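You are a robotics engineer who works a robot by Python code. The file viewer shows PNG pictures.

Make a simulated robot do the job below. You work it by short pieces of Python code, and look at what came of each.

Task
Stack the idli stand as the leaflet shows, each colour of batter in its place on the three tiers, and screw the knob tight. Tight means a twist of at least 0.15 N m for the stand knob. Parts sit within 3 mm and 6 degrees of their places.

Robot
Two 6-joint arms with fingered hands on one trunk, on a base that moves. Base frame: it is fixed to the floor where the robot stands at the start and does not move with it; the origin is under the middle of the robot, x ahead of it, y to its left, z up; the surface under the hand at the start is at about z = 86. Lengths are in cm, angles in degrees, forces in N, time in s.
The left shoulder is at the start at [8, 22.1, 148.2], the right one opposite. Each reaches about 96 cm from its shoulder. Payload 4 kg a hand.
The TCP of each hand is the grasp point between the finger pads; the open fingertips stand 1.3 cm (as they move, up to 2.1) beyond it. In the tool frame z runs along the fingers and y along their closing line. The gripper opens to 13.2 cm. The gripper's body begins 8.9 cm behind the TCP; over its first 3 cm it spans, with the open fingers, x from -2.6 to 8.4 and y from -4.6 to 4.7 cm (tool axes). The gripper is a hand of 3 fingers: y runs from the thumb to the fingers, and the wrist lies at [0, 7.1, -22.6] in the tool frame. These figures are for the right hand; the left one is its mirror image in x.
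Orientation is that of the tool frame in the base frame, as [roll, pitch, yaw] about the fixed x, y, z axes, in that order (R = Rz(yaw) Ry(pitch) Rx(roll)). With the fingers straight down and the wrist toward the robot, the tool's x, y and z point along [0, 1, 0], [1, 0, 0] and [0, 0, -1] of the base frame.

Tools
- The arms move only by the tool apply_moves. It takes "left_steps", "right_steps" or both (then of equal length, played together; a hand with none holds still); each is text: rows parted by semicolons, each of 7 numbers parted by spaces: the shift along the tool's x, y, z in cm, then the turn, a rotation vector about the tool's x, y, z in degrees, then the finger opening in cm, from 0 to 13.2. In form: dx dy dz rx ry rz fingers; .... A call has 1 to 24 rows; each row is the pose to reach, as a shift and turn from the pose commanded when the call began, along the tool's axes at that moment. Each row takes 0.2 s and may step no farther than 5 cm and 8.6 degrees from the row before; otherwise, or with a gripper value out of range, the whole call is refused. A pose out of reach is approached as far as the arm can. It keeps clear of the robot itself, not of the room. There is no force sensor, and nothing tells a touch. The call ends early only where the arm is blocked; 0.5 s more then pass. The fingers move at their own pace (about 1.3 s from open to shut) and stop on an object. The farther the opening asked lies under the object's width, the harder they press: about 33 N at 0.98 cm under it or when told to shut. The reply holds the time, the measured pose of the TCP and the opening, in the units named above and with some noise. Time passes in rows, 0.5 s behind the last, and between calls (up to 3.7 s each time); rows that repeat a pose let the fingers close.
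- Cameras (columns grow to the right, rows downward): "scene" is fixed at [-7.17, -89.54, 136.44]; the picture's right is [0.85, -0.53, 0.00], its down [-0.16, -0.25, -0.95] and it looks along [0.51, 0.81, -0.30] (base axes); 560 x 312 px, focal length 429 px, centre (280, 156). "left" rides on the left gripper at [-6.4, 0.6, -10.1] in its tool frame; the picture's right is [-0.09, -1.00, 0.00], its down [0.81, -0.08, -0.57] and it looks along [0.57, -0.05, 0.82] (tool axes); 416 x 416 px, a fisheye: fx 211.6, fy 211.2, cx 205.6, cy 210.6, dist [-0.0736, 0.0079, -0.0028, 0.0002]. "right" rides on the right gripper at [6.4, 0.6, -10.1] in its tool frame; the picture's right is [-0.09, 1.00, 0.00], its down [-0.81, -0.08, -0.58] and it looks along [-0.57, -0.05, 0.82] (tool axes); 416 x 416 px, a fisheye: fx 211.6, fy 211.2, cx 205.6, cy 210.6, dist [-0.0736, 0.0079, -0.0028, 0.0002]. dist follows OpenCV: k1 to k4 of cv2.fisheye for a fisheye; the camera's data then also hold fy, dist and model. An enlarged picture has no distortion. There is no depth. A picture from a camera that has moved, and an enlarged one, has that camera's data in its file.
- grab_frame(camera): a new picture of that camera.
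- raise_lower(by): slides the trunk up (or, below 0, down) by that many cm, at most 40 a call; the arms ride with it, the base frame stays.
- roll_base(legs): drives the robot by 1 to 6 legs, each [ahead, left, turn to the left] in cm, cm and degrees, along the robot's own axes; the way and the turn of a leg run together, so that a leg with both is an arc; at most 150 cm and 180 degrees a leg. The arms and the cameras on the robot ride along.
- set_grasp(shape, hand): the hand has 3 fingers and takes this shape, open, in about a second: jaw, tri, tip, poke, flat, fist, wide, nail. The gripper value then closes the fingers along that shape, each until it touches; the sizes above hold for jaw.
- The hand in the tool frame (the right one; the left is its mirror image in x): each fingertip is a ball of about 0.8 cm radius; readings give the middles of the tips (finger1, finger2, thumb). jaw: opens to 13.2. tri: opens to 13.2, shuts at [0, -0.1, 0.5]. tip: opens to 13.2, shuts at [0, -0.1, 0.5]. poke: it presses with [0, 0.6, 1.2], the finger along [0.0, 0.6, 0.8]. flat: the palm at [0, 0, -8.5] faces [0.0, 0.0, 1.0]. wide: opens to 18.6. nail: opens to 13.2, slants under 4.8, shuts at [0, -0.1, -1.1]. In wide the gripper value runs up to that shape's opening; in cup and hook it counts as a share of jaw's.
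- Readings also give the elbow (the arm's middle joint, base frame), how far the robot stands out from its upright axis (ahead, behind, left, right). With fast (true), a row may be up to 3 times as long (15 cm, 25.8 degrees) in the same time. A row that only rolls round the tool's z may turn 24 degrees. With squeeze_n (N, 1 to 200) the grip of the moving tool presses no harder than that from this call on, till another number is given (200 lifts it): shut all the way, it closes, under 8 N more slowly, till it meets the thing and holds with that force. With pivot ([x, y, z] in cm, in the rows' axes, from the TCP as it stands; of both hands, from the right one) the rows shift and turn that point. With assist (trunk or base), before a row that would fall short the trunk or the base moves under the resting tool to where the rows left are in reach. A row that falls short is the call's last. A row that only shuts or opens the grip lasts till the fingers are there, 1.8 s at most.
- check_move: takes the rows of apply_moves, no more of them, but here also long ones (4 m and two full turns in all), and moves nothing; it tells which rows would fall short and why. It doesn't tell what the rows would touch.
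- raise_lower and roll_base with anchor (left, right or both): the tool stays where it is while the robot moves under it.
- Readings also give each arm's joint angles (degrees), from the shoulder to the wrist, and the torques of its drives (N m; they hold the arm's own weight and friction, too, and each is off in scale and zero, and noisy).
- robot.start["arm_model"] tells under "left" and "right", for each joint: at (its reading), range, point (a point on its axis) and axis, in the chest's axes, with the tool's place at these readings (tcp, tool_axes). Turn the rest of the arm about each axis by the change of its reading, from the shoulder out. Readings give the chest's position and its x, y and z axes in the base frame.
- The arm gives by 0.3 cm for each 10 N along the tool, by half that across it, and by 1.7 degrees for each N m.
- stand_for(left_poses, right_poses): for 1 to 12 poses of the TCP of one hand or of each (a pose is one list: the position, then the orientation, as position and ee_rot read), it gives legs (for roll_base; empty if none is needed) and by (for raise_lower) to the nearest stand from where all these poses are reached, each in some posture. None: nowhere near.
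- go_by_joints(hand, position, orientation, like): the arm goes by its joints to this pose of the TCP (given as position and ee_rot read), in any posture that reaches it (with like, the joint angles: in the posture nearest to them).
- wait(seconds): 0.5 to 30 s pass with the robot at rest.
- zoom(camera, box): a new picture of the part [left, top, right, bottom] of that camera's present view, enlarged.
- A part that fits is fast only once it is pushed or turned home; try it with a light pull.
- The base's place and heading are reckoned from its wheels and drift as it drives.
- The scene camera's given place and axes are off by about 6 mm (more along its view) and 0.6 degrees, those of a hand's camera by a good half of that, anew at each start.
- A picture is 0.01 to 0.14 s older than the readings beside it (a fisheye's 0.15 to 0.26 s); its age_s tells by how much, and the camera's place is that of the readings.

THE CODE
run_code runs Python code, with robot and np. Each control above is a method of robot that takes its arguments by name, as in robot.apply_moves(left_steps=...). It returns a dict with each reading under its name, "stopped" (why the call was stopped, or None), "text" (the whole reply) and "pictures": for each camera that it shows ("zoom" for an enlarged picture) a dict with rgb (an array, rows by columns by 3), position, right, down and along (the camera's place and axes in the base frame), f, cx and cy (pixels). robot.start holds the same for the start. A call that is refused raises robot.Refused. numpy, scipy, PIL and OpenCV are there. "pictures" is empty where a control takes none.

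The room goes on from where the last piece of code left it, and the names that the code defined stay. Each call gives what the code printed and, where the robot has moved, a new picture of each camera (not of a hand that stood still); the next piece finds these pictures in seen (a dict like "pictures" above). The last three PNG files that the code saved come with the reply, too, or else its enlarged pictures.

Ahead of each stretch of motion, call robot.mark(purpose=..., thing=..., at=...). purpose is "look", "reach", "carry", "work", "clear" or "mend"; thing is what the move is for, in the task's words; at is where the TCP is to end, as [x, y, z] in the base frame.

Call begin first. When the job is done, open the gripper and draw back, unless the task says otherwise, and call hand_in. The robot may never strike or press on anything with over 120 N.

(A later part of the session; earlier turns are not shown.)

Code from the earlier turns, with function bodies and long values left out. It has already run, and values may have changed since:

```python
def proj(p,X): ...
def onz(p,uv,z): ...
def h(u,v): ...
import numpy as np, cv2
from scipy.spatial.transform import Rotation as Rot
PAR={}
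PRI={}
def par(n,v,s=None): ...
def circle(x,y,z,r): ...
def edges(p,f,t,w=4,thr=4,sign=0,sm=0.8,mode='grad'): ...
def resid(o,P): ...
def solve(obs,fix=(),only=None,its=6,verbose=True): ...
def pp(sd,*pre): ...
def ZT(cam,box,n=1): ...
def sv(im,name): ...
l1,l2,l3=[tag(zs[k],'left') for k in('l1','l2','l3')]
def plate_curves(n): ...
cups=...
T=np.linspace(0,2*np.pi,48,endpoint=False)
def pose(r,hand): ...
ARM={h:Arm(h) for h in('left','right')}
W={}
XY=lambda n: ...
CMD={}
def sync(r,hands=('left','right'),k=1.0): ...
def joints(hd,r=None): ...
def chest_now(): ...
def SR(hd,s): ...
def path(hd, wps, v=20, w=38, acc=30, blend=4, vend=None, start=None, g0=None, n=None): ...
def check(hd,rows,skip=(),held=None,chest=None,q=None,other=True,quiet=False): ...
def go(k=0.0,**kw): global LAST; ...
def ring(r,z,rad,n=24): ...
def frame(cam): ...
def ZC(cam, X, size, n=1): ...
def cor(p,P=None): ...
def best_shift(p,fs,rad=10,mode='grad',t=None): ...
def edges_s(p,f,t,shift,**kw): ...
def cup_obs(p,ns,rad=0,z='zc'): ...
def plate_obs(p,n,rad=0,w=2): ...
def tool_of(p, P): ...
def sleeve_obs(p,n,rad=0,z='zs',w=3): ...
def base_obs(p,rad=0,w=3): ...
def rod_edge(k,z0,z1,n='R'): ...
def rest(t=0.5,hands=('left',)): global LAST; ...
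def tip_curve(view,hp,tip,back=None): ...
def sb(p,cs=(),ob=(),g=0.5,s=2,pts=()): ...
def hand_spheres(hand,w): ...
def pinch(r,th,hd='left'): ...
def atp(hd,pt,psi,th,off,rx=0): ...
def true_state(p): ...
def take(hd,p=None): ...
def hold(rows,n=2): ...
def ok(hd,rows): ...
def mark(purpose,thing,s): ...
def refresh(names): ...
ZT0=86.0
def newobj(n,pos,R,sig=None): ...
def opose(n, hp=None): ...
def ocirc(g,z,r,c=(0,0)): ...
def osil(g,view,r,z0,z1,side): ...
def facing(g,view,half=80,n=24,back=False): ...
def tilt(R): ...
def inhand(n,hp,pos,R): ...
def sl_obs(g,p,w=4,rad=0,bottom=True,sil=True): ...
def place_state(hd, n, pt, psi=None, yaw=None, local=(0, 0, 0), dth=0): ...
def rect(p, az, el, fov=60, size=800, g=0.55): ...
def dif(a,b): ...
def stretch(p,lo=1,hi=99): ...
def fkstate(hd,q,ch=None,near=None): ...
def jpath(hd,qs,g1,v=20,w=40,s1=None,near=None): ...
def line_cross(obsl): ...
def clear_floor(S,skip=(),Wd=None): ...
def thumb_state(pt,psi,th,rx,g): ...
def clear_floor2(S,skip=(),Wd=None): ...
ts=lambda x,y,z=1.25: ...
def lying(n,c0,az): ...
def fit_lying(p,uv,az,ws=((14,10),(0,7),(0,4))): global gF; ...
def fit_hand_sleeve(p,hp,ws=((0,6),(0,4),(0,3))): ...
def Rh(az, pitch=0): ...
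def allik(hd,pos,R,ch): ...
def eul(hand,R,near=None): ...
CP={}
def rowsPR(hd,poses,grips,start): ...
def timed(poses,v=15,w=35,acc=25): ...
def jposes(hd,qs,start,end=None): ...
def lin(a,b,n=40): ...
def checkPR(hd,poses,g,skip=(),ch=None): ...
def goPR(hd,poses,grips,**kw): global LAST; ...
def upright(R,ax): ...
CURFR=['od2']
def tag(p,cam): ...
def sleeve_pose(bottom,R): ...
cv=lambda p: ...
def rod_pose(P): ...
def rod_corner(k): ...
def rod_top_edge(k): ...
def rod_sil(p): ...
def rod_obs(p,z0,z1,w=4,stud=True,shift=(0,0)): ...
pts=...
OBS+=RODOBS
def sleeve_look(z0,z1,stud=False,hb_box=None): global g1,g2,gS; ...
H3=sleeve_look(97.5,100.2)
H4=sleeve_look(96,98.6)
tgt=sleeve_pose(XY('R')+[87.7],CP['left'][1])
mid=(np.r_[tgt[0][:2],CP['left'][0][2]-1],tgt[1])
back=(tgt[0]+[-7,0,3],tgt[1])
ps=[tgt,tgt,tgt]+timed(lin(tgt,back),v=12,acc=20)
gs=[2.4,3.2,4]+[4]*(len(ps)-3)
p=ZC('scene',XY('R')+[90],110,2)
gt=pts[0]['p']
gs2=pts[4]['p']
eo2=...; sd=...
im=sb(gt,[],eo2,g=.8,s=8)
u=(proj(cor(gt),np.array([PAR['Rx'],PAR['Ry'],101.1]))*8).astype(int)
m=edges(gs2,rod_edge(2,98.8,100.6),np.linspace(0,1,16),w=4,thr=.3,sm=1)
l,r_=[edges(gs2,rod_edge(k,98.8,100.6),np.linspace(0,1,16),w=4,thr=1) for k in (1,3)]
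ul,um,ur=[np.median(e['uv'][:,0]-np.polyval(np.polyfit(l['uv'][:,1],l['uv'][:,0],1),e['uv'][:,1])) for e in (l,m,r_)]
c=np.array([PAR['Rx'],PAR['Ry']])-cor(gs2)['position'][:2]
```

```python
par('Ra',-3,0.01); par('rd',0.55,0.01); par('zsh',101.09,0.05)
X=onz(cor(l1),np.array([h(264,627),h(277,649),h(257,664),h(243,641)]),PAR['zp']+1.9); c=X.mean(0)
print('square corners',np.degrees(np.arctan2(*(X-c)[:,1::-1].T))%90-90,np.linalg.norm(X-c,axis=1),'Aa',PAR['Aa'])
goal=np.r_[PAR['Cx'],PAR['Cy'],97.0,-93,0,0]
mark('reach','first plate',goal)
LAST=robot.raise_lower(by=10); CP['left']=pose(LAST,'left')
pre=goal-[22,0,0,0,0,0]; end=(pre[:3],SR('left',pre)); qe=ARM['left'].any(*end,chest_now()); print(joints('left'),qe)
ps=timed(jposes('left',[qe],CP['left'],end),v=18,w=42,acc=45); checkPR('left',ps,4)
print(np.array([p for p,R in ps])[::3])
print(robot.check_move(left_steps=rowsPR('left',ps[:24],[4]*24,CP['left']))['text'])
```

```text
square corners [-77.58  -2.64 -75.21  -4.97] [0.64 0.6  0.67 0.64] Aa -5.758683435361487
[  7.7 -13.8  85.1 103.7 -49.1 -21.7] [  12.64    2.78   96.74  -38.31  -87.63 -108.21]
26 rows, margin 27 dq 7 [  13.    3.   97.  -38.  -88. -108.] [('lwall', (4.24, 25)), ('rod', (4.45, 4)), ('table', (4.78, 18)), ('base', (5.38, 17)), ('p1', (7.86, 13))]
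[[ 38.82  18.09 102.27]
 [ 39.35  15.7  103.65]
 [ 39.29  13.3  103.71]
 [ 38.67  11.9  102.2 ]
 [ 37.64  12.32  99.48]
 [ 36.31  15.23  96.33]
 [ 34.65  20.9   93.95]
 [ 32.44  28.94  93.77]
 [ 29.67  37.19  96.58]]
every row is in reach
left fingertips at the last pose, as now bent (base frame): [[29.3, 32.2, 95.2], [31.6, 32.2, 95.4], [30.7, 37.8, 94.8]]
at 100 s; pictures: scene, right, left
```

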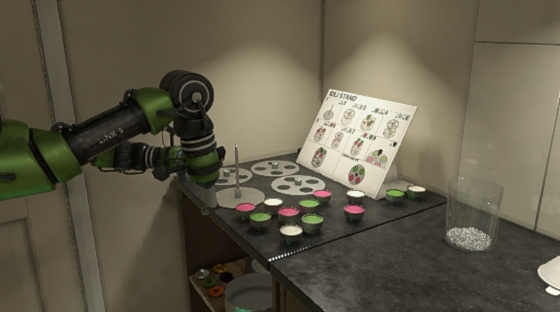

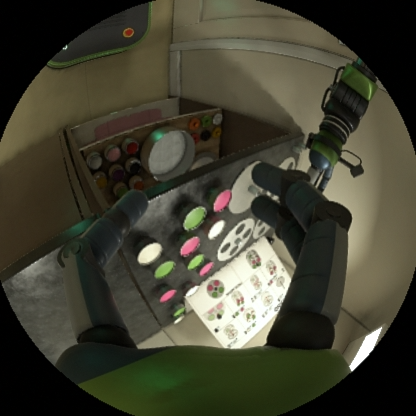

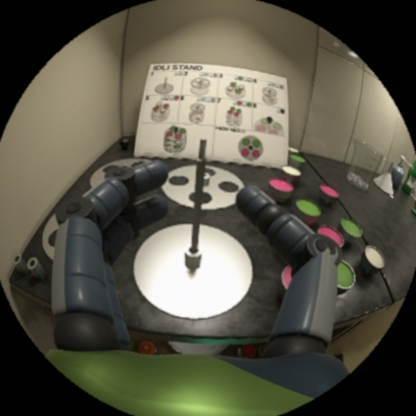

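```python
ps=timed(jposes('left',[qe],CP['left'],end),v=20,w=42.5,acc=80); print(len(ps))
goPR('left',ps,4.0)
LAST=robot.roll_base(legs=[[22,0,0]]); print(LAST['stopped'],LAST['chest position'],LAST['robot x, y, heading']); rest(1.0,())
CURFR[0]='od3'
for k,s_ in (('x',0.6),('y',0.6),('a',0.5)): par('od3'+k,0,s_)
sync(LAST); print(CMD)
K1=frame('left'); KR=frame('right')
k1=ZC('left',XY('C')+[86.5],190,2); k2=ZC('left',XY('C')+[88],40,3); k3=ZT('left',[0,20,130,200],2)
sv(sb(k1,plate_curves('C'),g=.8),'a.png'); sv(sb(k2,[circle('Cx','Cy',88.15,1.19)],g=.8),'b.png'); sv(sb(KR,[circle(n+'x',n+'y','zc','rcm') for n in cups],g=.8,s=2),'c.png')
```

```text
25
t 105.1 at [29.8  36.62 96.46] off [-0.05 -0.1   0.13] [-0.14 -0.41  0.22] grip 4.13 [[-1.17, 2.77, 0.49], [1.25, 2.86, 0.44], [-0.04, -2.94, 0.37]] q [13.1, 1.6, 0.0, 97.7, -35.2, -86.6, -106.2] tq [-0.54, 10.25, 0.55, 7.9, -0.4, 0.04, 0.04] None
t 105.8 at [29.42 37.84 97.01] off [ 0.05 -0.09  0.01] [-0.03 -0.5  -0.  ] grip 4.13 [[-1.17, 2.77, 0.49], [1.25, 2.86, 0.44], [0.07, -2.89, 0.26]] q [13.2, 1.8, 0.0, 97.9, -38.1, -87.0, -108.0] tq [-0.56, 10.15, 0.35, 8.37, -0.49, 0.08, 0.01] None
None [4.18, -0.23, 155.01] [4.12, -0.04, -0.4]
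{'left': array([ 51.62,  37.43,  97.  , -93.2 ,   0.3 ,   0.1 ]), 'right': array([ 43.13, -13.66, 104.43,  89.5 ,  10.3 , -39.8 ])}
at 110 s; pictures: scene, right, left, a.png, b.png, c.png
```

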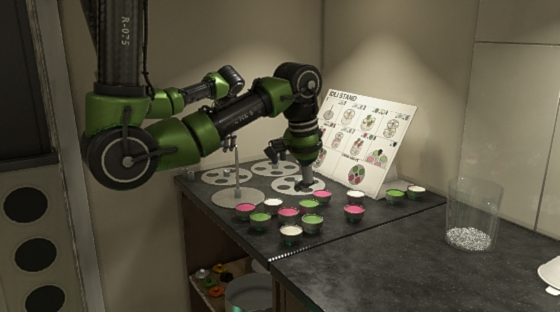

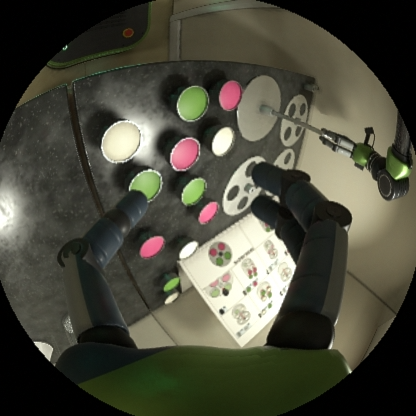

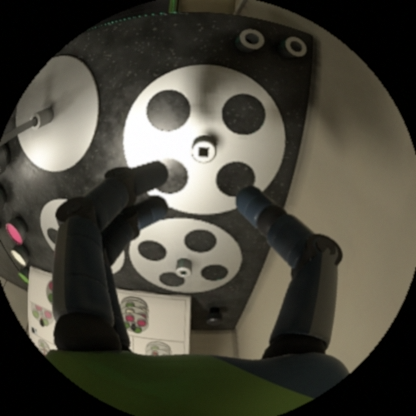

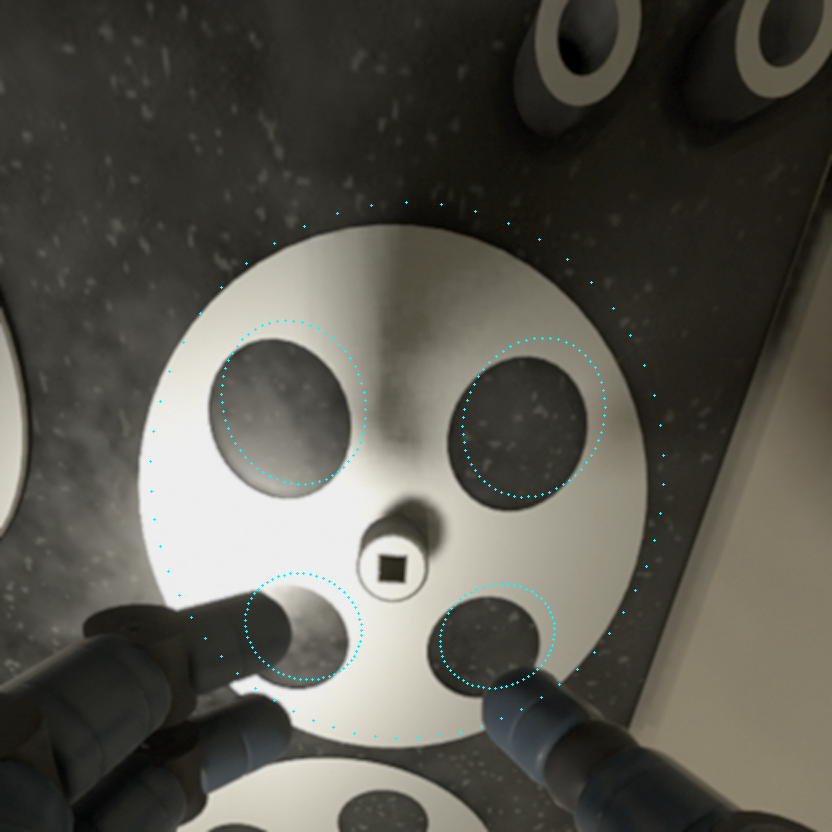

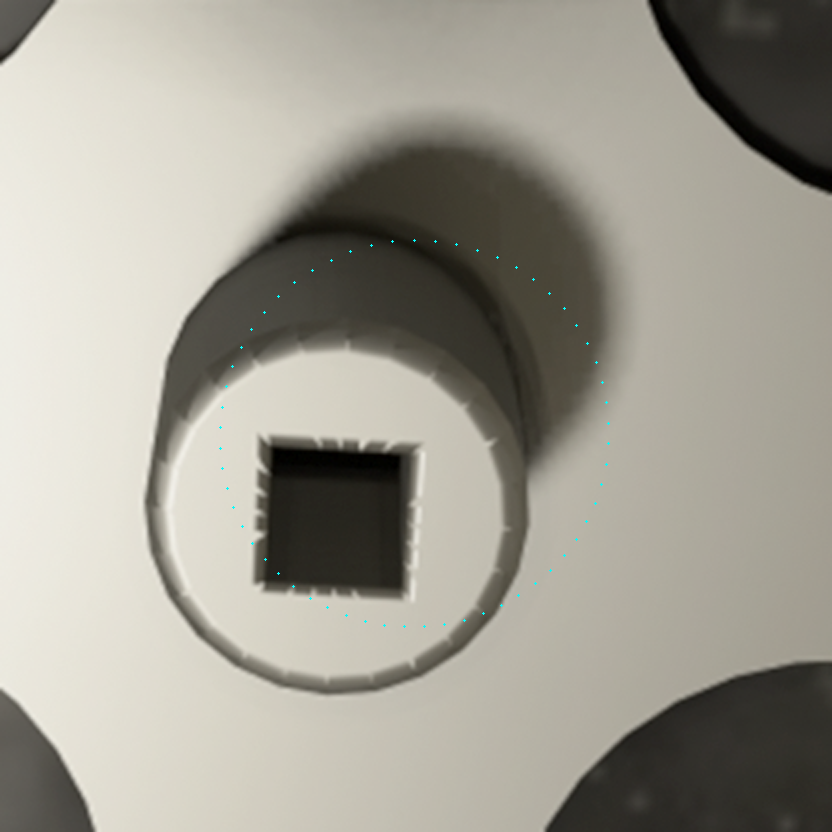

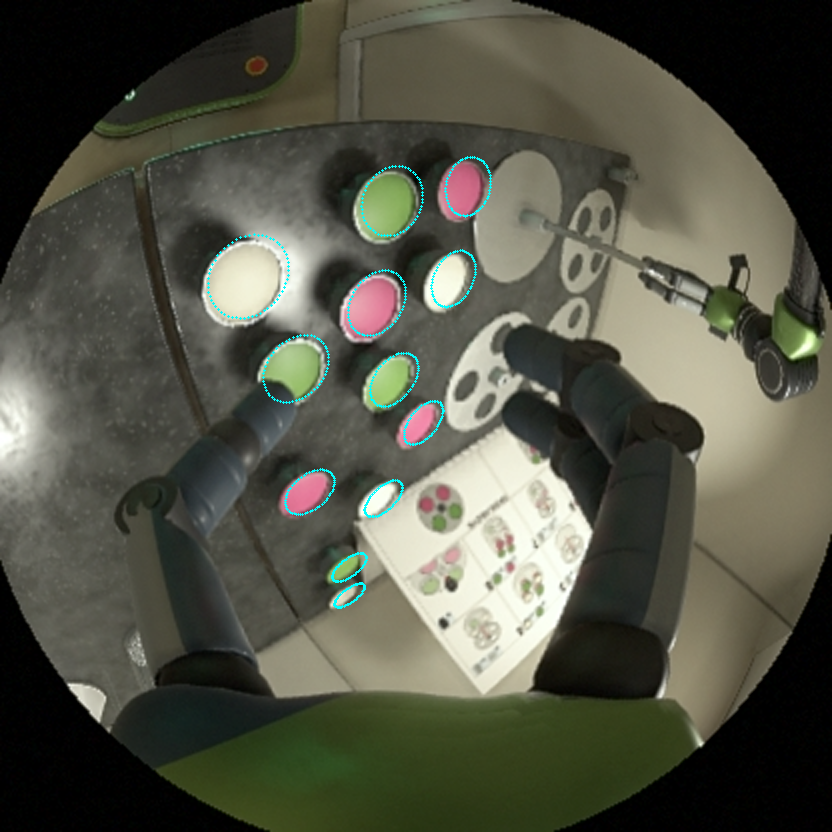

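```python
k4=ZC('left',XY('B')+[86.5],130,2); k5=ZT('left',[225,20,315,65],2)
kr1=ZT('right',[90,70,220,210],2); kr2=ZT('right',[165,70,290,215],2); kr3=ZT('right',[130,190,230,310],2)
par('od3x',-0.5); par('od3y',0.45); PRI['od3x']=(0,.6); PRI['od3y']=(0,.6)
for rad in (10,4,0):
    new=plate_obs(k1,'C',rad,3)+plate_obs(k4,'B',rad,3)+base_obs(k3,rad)+sleeve_obs(k5,'S1',rad)+sleeve_obs(k5,'S2',rad)
    new+=cup_obs(kr1,['c2','g3','p2','g1','g2'],min(rad,5))+cup_obs(kr2,['p1','c1','g1','p2','g2'],min(rad,5))+cup_obs(kr3,['p3','p4','c3','g4','c4'],min(rad,5))+base_obs(kr2,rad)+plate_obs(kr2,'A',rad)
    sd=solve(OBS+new,fix=['hsw'] ,only=None if rad<10 else ['od3'])
OBS+=new
pp(sd,'R','z','left','right','od','C','A','B','S',K1['shot'],KR['shot'],'rcm'); pp(sd,*cups)
sv(sb(kr2,[circle(n+'x',n+'y','zc','rcm') for n in cups],new,g=.8),'a.png')
zt_=PAR['zp']+1.9
Xi=onz(cor(k2),np.array([h(273,447),h(402,455),h(403,591),h(265,583)]),zt_-0.1); Xo=onz(cor(k2),np.array([h(258,434),h(425,444),h(415,601),h(253,589)]),zt_)
for X in (Xi,Xo):
    c=X.mean(0); print(c,np.degrees(np.arctan2(*(X-c)[:,1::-1].T))%90,np.linalg.norm(X-np.roll(X,1,0),axis=1))
```

```text
median |res| px 0.19 n 6505
median |res| px 0.15 n 6500
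median |res| px 0.15 n 6500
Aa=-5.78(0.08)  Ax=67.02(0.06)  Ay=17.54(0.05)  Ba=-25.82(0.08)  Bx=69.44(0.06)  By=35.66(0.05)  Ca=44.23(0.07)  Cx=51.34(0.05)  Cy=37.90(0.05)  Ra=-3.00(0.01)  Rb=7.92(0.01)  Rp=8.68(0.01)  Rx=45.90(0.05)  Ry=18.64(0.05)  S1x=39.44(0.05)  S1y=45.51(0.05)  S2x=39.75(0.05)  S2y=41.41(0.05)  S3x=39.39(0.05)  S3y=34.81(0.05)  left_p0=0.13(0.02)  left_p1=-0.05(0.01)  left_p2=0.15(0.04)  left_r0=-0.18(0.04)  left_r1=0.18(0.05)  left_r2=-0.11(0.05)  od0a=0.01(0.06)  od0x=-0.11(0.07)  od0y=-0.06(0.10)  od2a=0.17(0.16)  od2x=0.06(0.20)  od2y=-0.00(0.22)  od3a=0.28(0.07)  od3x=-0.21(0.09)  od3y=0.16(0.09)  rcm=2.58(0.00)  right_p0=0.30(0.07)  right_p1=-0.10(0.08)  right_p2=-0.18(0.06)  right_r0=-0.16(0.07)  right_r1=0.16(0.06)  right_r2=0.26(0.06)  s32_p0=0.06(0.07)  s32_p1=-0.09(0.06)  s32_p2=0.01(0.05)  s32_r0=0.01(0.04)  s32_r1=-0.09(0.06)  s32_r2=0.03(0.06)  s33_p0=-0.03(0.07)  s33_p1=0.08(0.06)  s33_p2=0.01(0.07)  s33_r0=-0.03(0.06)  s33_r1=0.12(0.06)  s33_r2=0.07(0.06)  zb=86.49(0.04)  zc=89.33(0.04)  zp=86.28(0.04)  zs=88.82(0.04)  zsh=101.12(0.04)  ztop=103.08(0.04)
c1x=49.64(0.06)  c1y=4.51(0.07)  c2x=44.35(0.06)  c2y=-12.39(0.07)  c3x=72.64(0.07)  c3y=-3.65(0.07)  c4x=90.12(0.09)  c4y=-10.61(0.08)  g1x=41.89(0.06)  g1y=-1.81(0.07)  g2x=57.31(0.06)  g2y=-1.82(0.07)  g3x=52.11(0.06)  g3y=-10.33(0.07)  g4x=82.34(0.08)  g4y=-9.54(0.08)  p1x=41.48(0.05)  p1y=5.56(0.07)  p2x=49.52(0.06)  p2y=-3.29(0.07)  p3x=64.51(0.06)  p3y=1.78(0.07)  p4x=64.95(0.07)  p4y=-11.58(0.08)
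[51.42 37.91 88.08] [42.49 47.46 45.15 44.77] [0.87 0.79 0.87 0.87]
[51.37 37.92 88.18] [45.25 43.43 44.77 42.92] [0.98 1.02 1.   1.02]
at 110 s; pictures: a.png
```

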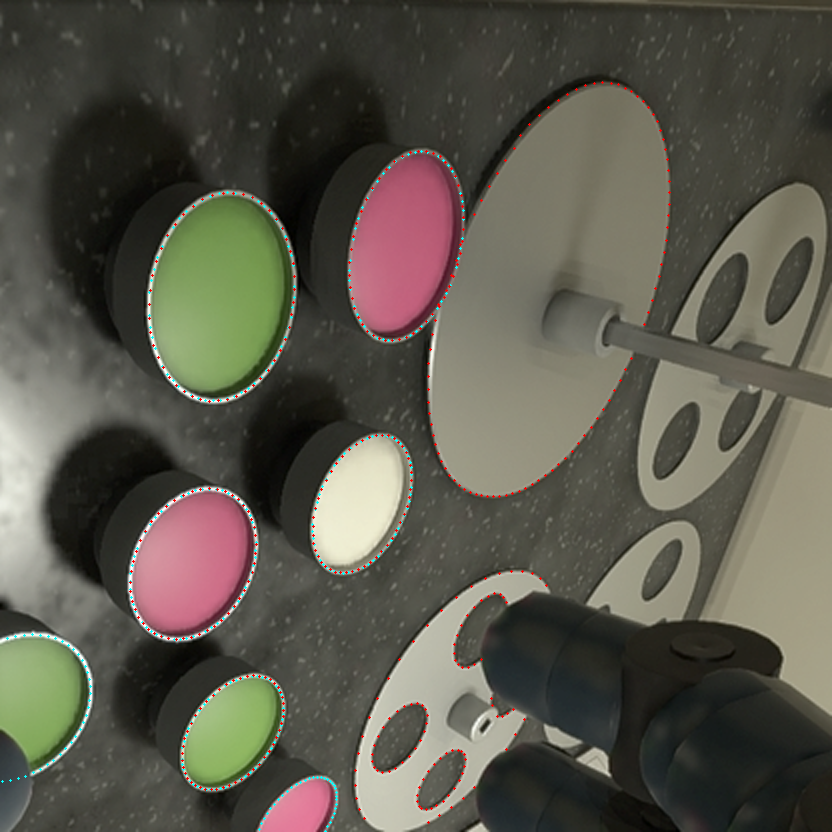

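```python
ZT0=86.06; refresh([n for n in W if n in cups or n in('A','B','C','S1','S2')]); W['knob']=[(85.1,41.75,1.7,ZT0,89.5)]
take('left',K1); take('right',KR)
tgt=atp('left',XY('C')+[PAR['zp']+1.08],-90.8,0,pinch(1.19,0)); print(tgt)
rows=path('left',[(tgt+[0,0,3,0,0,0],3.6,2),(tgt,3.2,None,6)],v=12,acc=18)
check('left',rows,skip=('C',)); ok('left',rows)
mark('reach','first plate',tgt); go(left=hold(rows,1)); rest()
K2=frame('left'); k1=ZC('left',XY('C')+[86.5],220,2); k2=ZC('left',XY('C')+[87.5],90,2)
def localize(hp,obs_fn,rads=(10,0,0),sig=0.2):
    s=hp['shot']
    for i in range(3): PRI[f'{s}_p{i}']=(0,sig); PRI[f'{s}_r{i}']=(0,0.1)
    for rad in rads:
        o=obs_fn(rad); sd=solve(o,only=[s+'_'],verbose=(rad==0 and False))
    r_=np.concatenate([resid(x,PAR)*x['sig'] for x in o if x]); print('localized',s,'median px %.2f n %d'%(np.median(np.abs(r_)),len(r_)),np.array([PAR[f'{s}_{k}{i}'] for k in 'pr' for i in range(3)]))
    return o
o=localize(K2,lambda rad:plate_obs(k1,'C',rad,3))
pos,R=tool_of(K2,PAR); print('hub in tool',R.T@(np.array(XY('C')+[PAR['zp']+1.08])-pos),'want',pinch(1.19,0))
sv(sb(k1,plate_curves('C'),o,g=.8),'a.png'); sv(sb(k2,[circle('Cx','Cy',88.1,1.19)]+[tip_curve(k2,K2,t) for t in LAST['left_fingertips']],g=.6),'b.png')
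```

```text
left true [ 51.07  37.85  97.01 -92.93   0.45  -0.03] true-cmd [-0.55  0.42  0.01  0.27  0.15 -0.13]
right true [ 43.   -13.17 104.55  89.74  10.31 -39.89] true-cmd [-0.13  0.49  0.12  0.24  0.01 -0.09]
[ 51.33  38.07  87.85 -90.8    0.     0.  ]
left 8 rows; ik err 0.01; joint margin 28.1 (0.0, 'j6') dq/row 4 q [ 13.   4.  80. -40. -77. -97.] [('table', (0.41, 7.0)), ('lwall', (3.92, 5.0)), ('B', (7.45, 7.0)), ('base', (7.52, 7.0)), ('rod', (8.6, 7.0))]
t 111.6 left at [ 51.71  37.66  87.94 -91.2    0.2    0.1 ] off [ 0.38 -0.41  0.09 -0.4   0.2   0.1 ] grip 3.36 tips [[-1.23, 2.43, 0.46], [1.24, 2.32, 0.51], [0.04, -2.56, 0.41]] q [13.3, 4.0, 0.0, 80.1, -39.9, -76.3, -96.8] tq [0.14, 9.97, 0.26, 7.66, -0.48, 0.09, 0.06] chest [4.35, -0.17, 154.95] stopped None
t 112.1 left at [ 51.68  37.66  87.93 -91.2    0.2    0.1 ] off [ 0.35 -0.41  0.08 -0.4   0.2   0.1 ] grip 3.36 tips [[-1.23, 2.43, 0.46], [1.24, 2.32, 0.51], [0.04, -2.56, 0.41]] q [13.3, 4.0, 0.0, 80.1, -39.9, -76.3, -96.8] tq [-0.08, 10.05, 0.53, 8.21, -0.42, 0.02, 0.02] chest [4.34, -0.17, 154.95] stopped None
localized s34 median px 0.16 n 104 [-0.1   0.07  0.02  0.03 -0.02 -0.02]
hub in tool [0.02 0.19 0.54] want [0.02 0.17 0.49]
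at 112 s; pictures: scene, left, a.png, b.png
```

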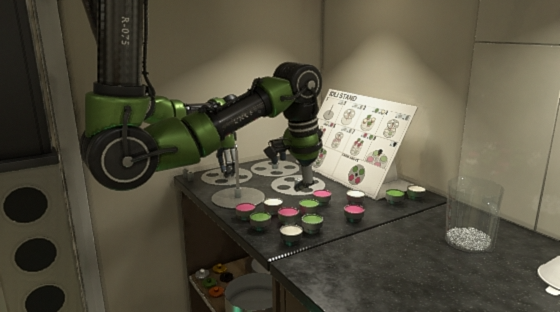

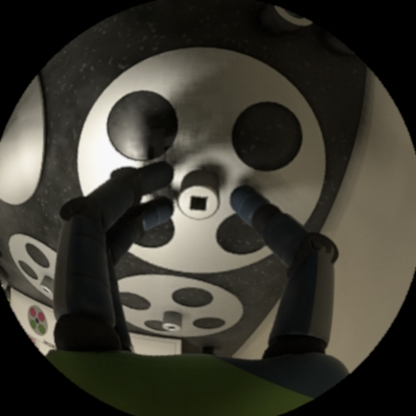

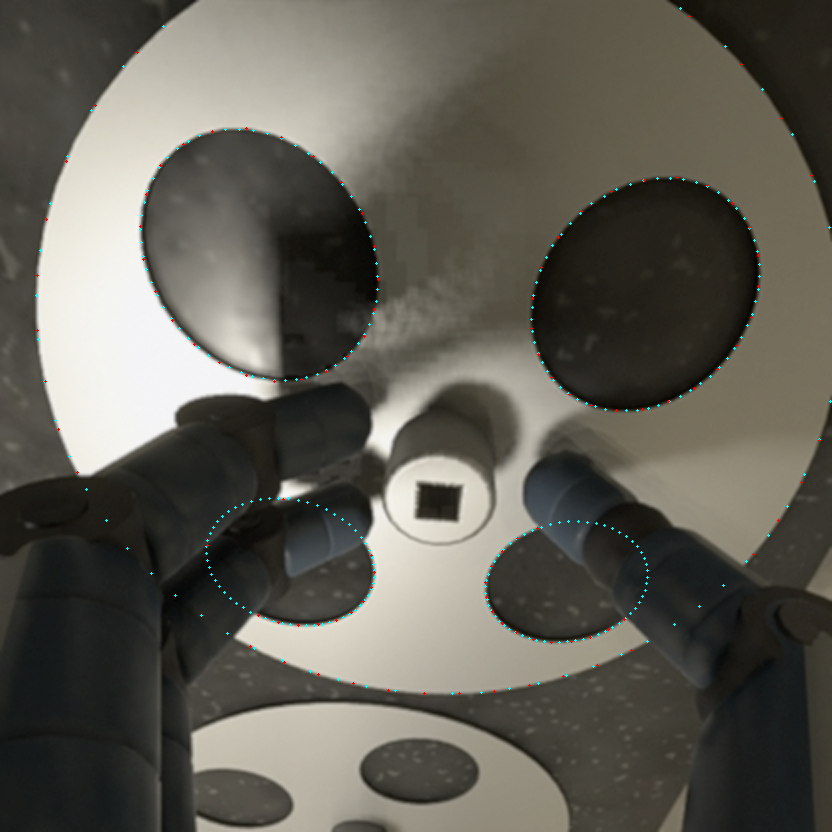

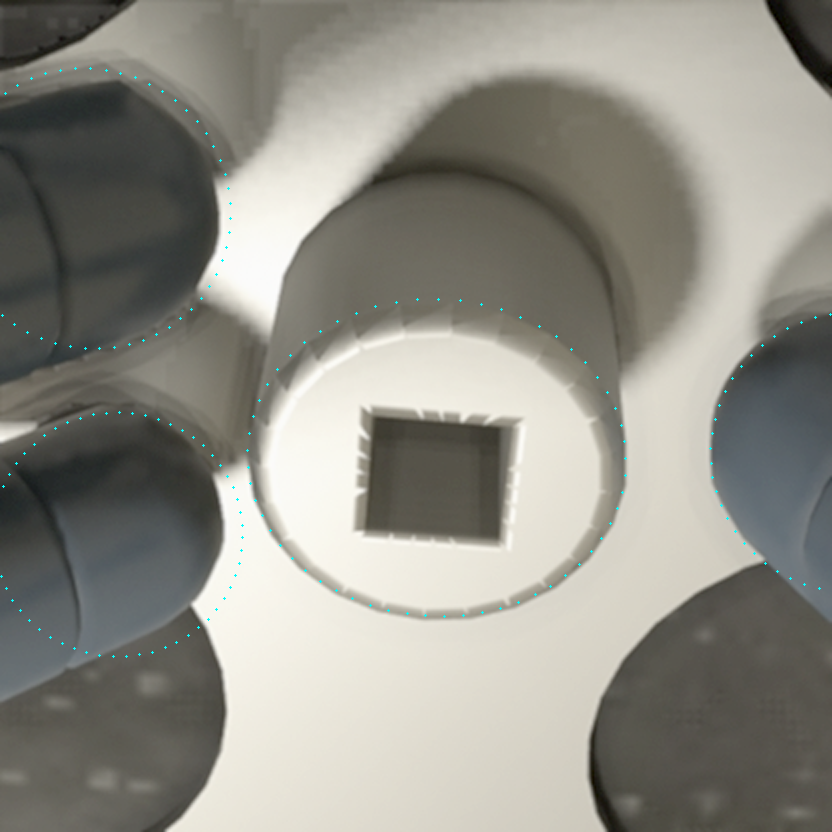

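```python
OBS+=o; take('left',K2); s0=CMD['left'].copy()
mark('carry','first plate',np.r_[XY('R'),91.0])
rows=np.r_[[np.r_[s0,2.2],np.r_[s0,1.25],np.r_[s0,1.25]],path('left',[(s0+[0,0,1.2,0,0,0],1.25)],v=3,acc=8,g0=1.25)]
go(left=rows,squeeze_n=16); rest(1.0)
def oplate(g):
    return [ocirc(g,0,'Rp')]+[ocirc(g,0,'rh',lambda P,k=k:(P['dh']*np.cos(k*np.pi/2),P['dh']*np.sin(k*np.pi/2))) for k in range(4)]
def oplate_obs(p,g,rad=0,w=3,sign=1):
    cs=oplate(g); sh=best_shift(p,cs,rad) if rad else (0,0)
    return [edges_s(p,cs[0],np.linspace(0,2*np.pi,72,endpoint=False),sh,w=w,sign=-sign)]+[edges_s(p,c,T,sh,w=w,sign=sign) for c in cs[1:]]
def fit_held_plate(hp,rads=((10,5),(0,4),(0,2))):
    g=opose('hp',hp); p=ZT('left',[70,35,335,280],2)
    for rad,w in rads:
        o=oplate_obs(p,g,rad,w,0); sd=solve(o,only=['hp'],verbose=False)
    oo,RR=opose('hp')(PAR); r_=np.concatenate([resid(x,PAR)*x['sig'] for x in o if x])
    print('plate in tool',oo.round(3).tolist(),'tilt',np.degrees(np.arcsin(RR[:2,2])),'yaw',round(float(np.degrees(np.arctan2(RR[1,0],RR[0,0]))),2),'px %.2f'%np.median(np.abs(r_)),len(r_))
    return g,p,o
inhand('hp',K2,XY('C')+[PAR['zp']],Rot.from_euler('z',PAR['Ca'],degrees=True).as_matrix()); print(opose('hp')(PAR)[0])
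K3=frame('left'); gP,p,o=fit_held_plate(K3); print(gP(PAR)[0])
sv(sb(p,oplate(gP),o,g=.8),'a.png'); sv(sb(ZC('left',CMD['left'][:3]-[0,0,.5],90,2),g=.6),'b.png')
```

```text
left true [ 51.33  38.09  87.9  -90.84   0.18  -0.12] true-cmd [ 0.    0.02  0.05 -0.04  0.18 -0.12]
t 114.5 left at [ 51.62  37.64  89.   -91.2    0.2    0.1 ] off [ 0.29 -0.45 -0.1  -0.36  0.02  0.22] grip 2.1 tips [[-1.19, 1.45, 0.43], [1.23, 1.7, 0.4], [0.05, -1.43, 0.15]] q [13.3, 3.5, 0.0, 82.6, -39.6, -77.9, -98.0] tq [-0.27, 10.32, 0.59, 8.58, -0.41, -0.03, 0.0] chest [4.35, -0.16, 154.95] stopped None
t 115.5 left at [ 51.62  37.63  89.01 -91.2    0.1    0.1 ] off [ 0.29 -0.46 -0.09 -0.36 -0.08  0.22] grip 2.1 tips [[-1.19, 1.45, 0.43], [1.23, 1.7, 0.4], [0.05, -1.43, 0.15]] q [13.2, 3.5, 0.0, 82.6, -39.6, -77.9, -98.1] tq [-0.03, 10.99, 0.63, 8.51, -0.51, 0.04, 0.02] chest [4.36, -0.16, 154.95] stopped None
[0.01 0.19 1.62]
plate in tool [0.056, 0.304, 1.653] tilt [0.26 0.98] yaw -45.7 px 0.30 206
[51.34 37.8  87.35]
at 115 s; pictures: scene, left, a.png, b.png
```

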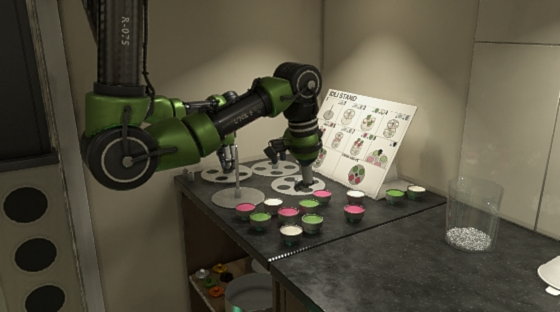

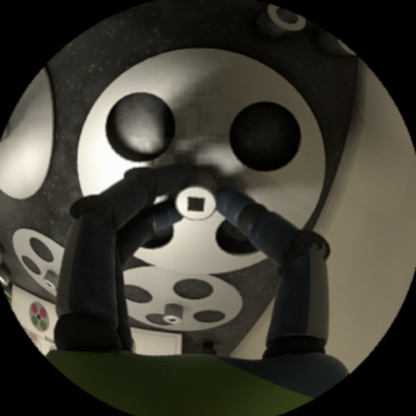

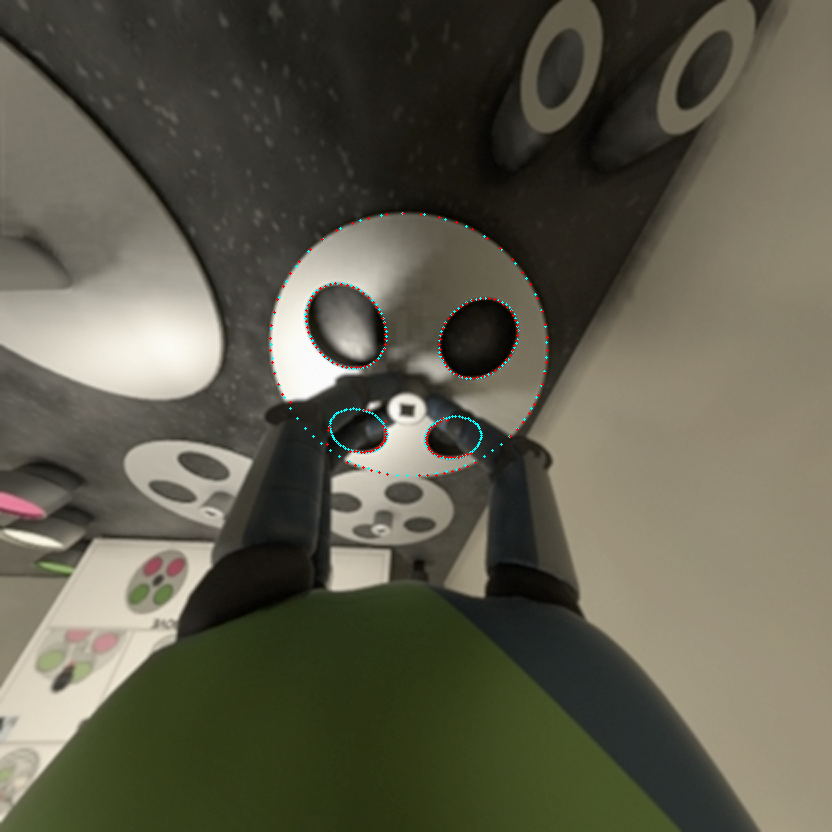

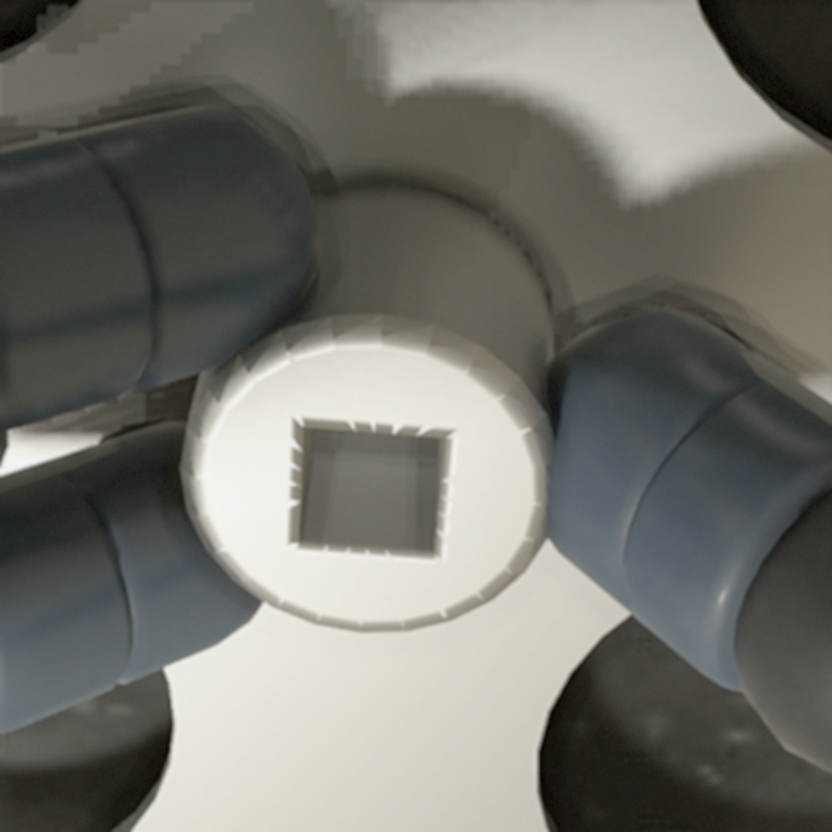

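```python
def fit_held_plate(hp,rads=((10,5),(0,4),(0,2)),only=('hp',)):
    g=opose('hp',hp); p=ZT('left',[100,85,310,265],2)
    for rad,w in rads:
        o=oplate_obs(p,g,rad,w,0); sd=solve(o,only=list(only),verbose=False)
    oo,RR=opose('hp')(PAR); r_=np.concatenate([resid(x,PAR)*x['sig'] for x in o if x])
    print('plate in tool',oo.round(3).tolist(),'tilt',np.degrees(np.arcsin(RR[:2,2])),'yaw',round(float(np.degrees(np.arctan2(RR[1,0],RR[0,0]))),2),'px %.2f'%np.median(np.abs(r_)),len(r_))
    return g,p,o
gP,p,o=fit_held_plate(K3); sv(sb(p,oplate(gP),o,g=.8),'a.png')
for dz in (0,3.5):
    for z,dpsi in ((104.3,0),(104.3,-8),(104.3,-15),(103,0),(101.6,0),(95,0)):
        s_=place_state('left','hp',XY('R')+[z],-93,yaw=42); s_[3]+=dpsi
        q=ARM['left'].any(s_[:3],SR('left',s_),chest_now()+[0,0,dz]); print(dz,z,s_[2:].round(1),q.round(1))
```

```text
plate in tool [0.073, 0.288, 1.585] tilt [-0.07  1.08] yaw -45.75 px 0.16 173
0 104.3 [105.9 -93.8  -0.1  -1.1] [ -16.    -2.4  118.   -43.6 -117.4  -98.1]
0 104.3 [ 105.9 -101.8   -0.1   -1.1] [ -16.2   -3.7  119.4  -42.6 -112.6 -103.8]
0 104.3 [ 105.9 -108.8   -0.1   -1.1] [ -16.2   -4.9  120.7  -41.3 -108.5 -108.8]
0 103 [104.6 -93.8  -0.1  -1.1] [ -16.    -3.   116.4  -42.9 -115.7  -96.4]
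0 101.6 [103.2 -93.8  -0.1  -1.1] [ -16.    -3.6  114.6  -42.1 -114.   -94.6]
0 95 [ 96.6 -93.8  -0.1  -1.1] [ -16.    -5.2  105.1  -39.5 -105.6  -86.9]
3.5 104.3 [105.9 -93.8  -0.1  -1.1] [ -16.    -3.9  113.5  -41.7 -113.   -93.7]
3.5 104.3 [ 105.9 -101.8   -0.1   -1.1] [ -16.2   -5.3  115.   -41.1 -108.2  -99.5]
3.5 104.3 [ 105.9 -108.8   -0.1   -1.1] [ -16.2   -6.5  116.2  -40.2 -103.9 -104.7]
3.5 103 [104.6 -93.8  -0.1  -1.1] [ -16.    -4.3  111.8  -41.1 -111.3  -92.1]
3.5 101.6 [103.2 -93.8  -0.1  -1.1] [ -16.    -4.7  109.8  -40.5 -109.5  -90.4]
3.5 95 [ 96.6 -93.8  -0.1  -1.1] [ -16.    -5.3   99.4  -38.6 -101.   -83.2]
at 115 s; pictures: a.png
```

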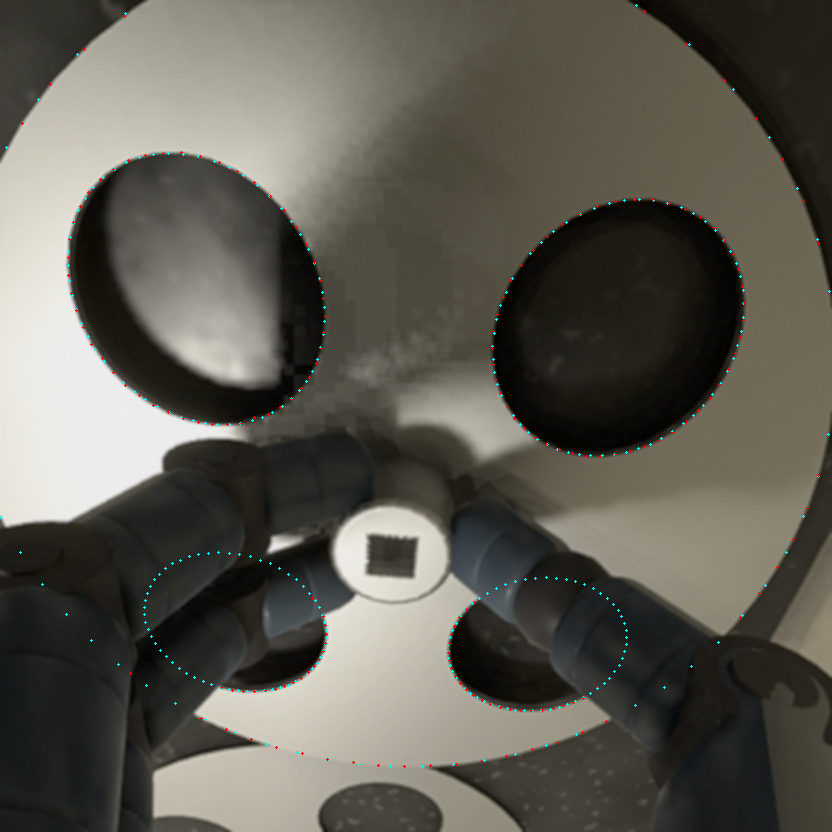

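```python
CMD['left']=true_state(K3); z0=LAST['chest position'][2]
LAST=robot.raise_lower(by=3.5); dz=LAST['chest position'][2]-z0; CMD['left'][2]+=dz; CMD['right'][2]+=dz; print(dz,LAST['trunk travel left (down, up)'])
del W['C']
def plate_state(z,psi=-93,dpsi=0,yaw=42,dxy=(0,0)):
    s_=place_state('left','hp',np.r_[np.array(XY('R'))+dxy,z],psi,yaw=yaw)
    if dpsi: s_=place_state('left','hp',np.r_[np.array(XY('R'))+dxy,z],s_[3]+dpsi)
    return s_
tgt=plate_state(104.1,dpsi=-5)
H_PL=(2.3,np.array(ring(8.72,-1.05,.15,72)+ring(6,-1.05,.15,60)+ring(3,-1.05,.15,30)))
rows=path('left',[(np.r_[50.3,35,106.2,-98,0,-1],1.25,5),(np.r_[47,23,106.2,-99,0,-1],1.25,3),(tgt,1.25)],v=13,acc=15)
check('left',rows,held=H_PL); ok('left',rows)
mark('carry','first plate',tgt); go(left=rows); rest(0.8)
K4=frame('left'); KR=frame('right'); gP,p,o=fit_held_plate(K4); print(gP(PAR)[0]-np.r_[XY('R'),0],tilt(gP(PAR)[1]))
rodc=[rod_edge(k,90,PAR['zsh']) for k in range(4)]+[circle('Rx','Ry','zb','Rb')]
sv(sb(p,oplate(gP)+rodc,o,g=.8),'a.png')
ps_=ZC('scene',XY('R')+[102],93,3); sv(sb(ps_,oplate(gP)+rodc,g=.7),'b.png')
pr=ZC('right',XY('R')+[98],130,3); sv(sb(pr,oplate(gP)+rodc,g=.7),'c.png')
```

```text
3.5900000000000034 [-83.8, 0.2]
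left 16 rows; ik err 0.01; joint margin 5.5 (15.0, 'j6') dq/row 5 q [ -16.   -5.  114.  -41. -109.  -97.] [('held-rod', (0.96, 12.5)), ('rod', (1.6, 13.0)), ('held-lwall', (1.67, 0.0)), ('held-S2', (3.2, 0.0)), ('lwall', (4.03, 0.0))]
t 120.0 left at [ 46.27  18.46 105.71 -98.9   -0.3   -0.7 ] off [ 0.39 -0.51  0.03 -0.14 -0.23  0.38] grip 2.1 tips [[-1.19, 1.45, 0.43], [1.23, 1.7, 0.4], [0.05, -1.43, 0.15]] q [-16.4, -4.6, 0.0, 113.7, -41.7, -109.8, -96.6] tq [-0.51, 8.05, 0.48, 7.99, -0.37, -0.05, 0.05] chest [4.28, -0.33, 158.34] stopped None
t 120.8 left at [ 46.29  18.46 105.71 -98.9   -0.3   -0.8 ] off [ 0.41 -0.51  0.03 -0.14 -0.23  0.28] grip 2.1 tips [[-1.19, 1.45, 0.43], [1.23, 1.7, 0.4], [0.05, -1.43, 0.15]] q [-16.3, -4.6, 0.0, 113.7, -41.7, -109.8, -96.7] tq [-0.09, 7.71, 0.52, 8.31, -0.47, 0.03, 0.03] chest [4.28, -0.32, 158.34] stopped None
plate in tool [0.104, 0.284, 1.621] tilt [-0.15  1.56] yaw -45.62 px 0.42 165
[  0.05   0.01 104.  ] [ 0.   -0.69]
at 121 s; pictures: scene, right, left, a.png, b.png, c.png
```

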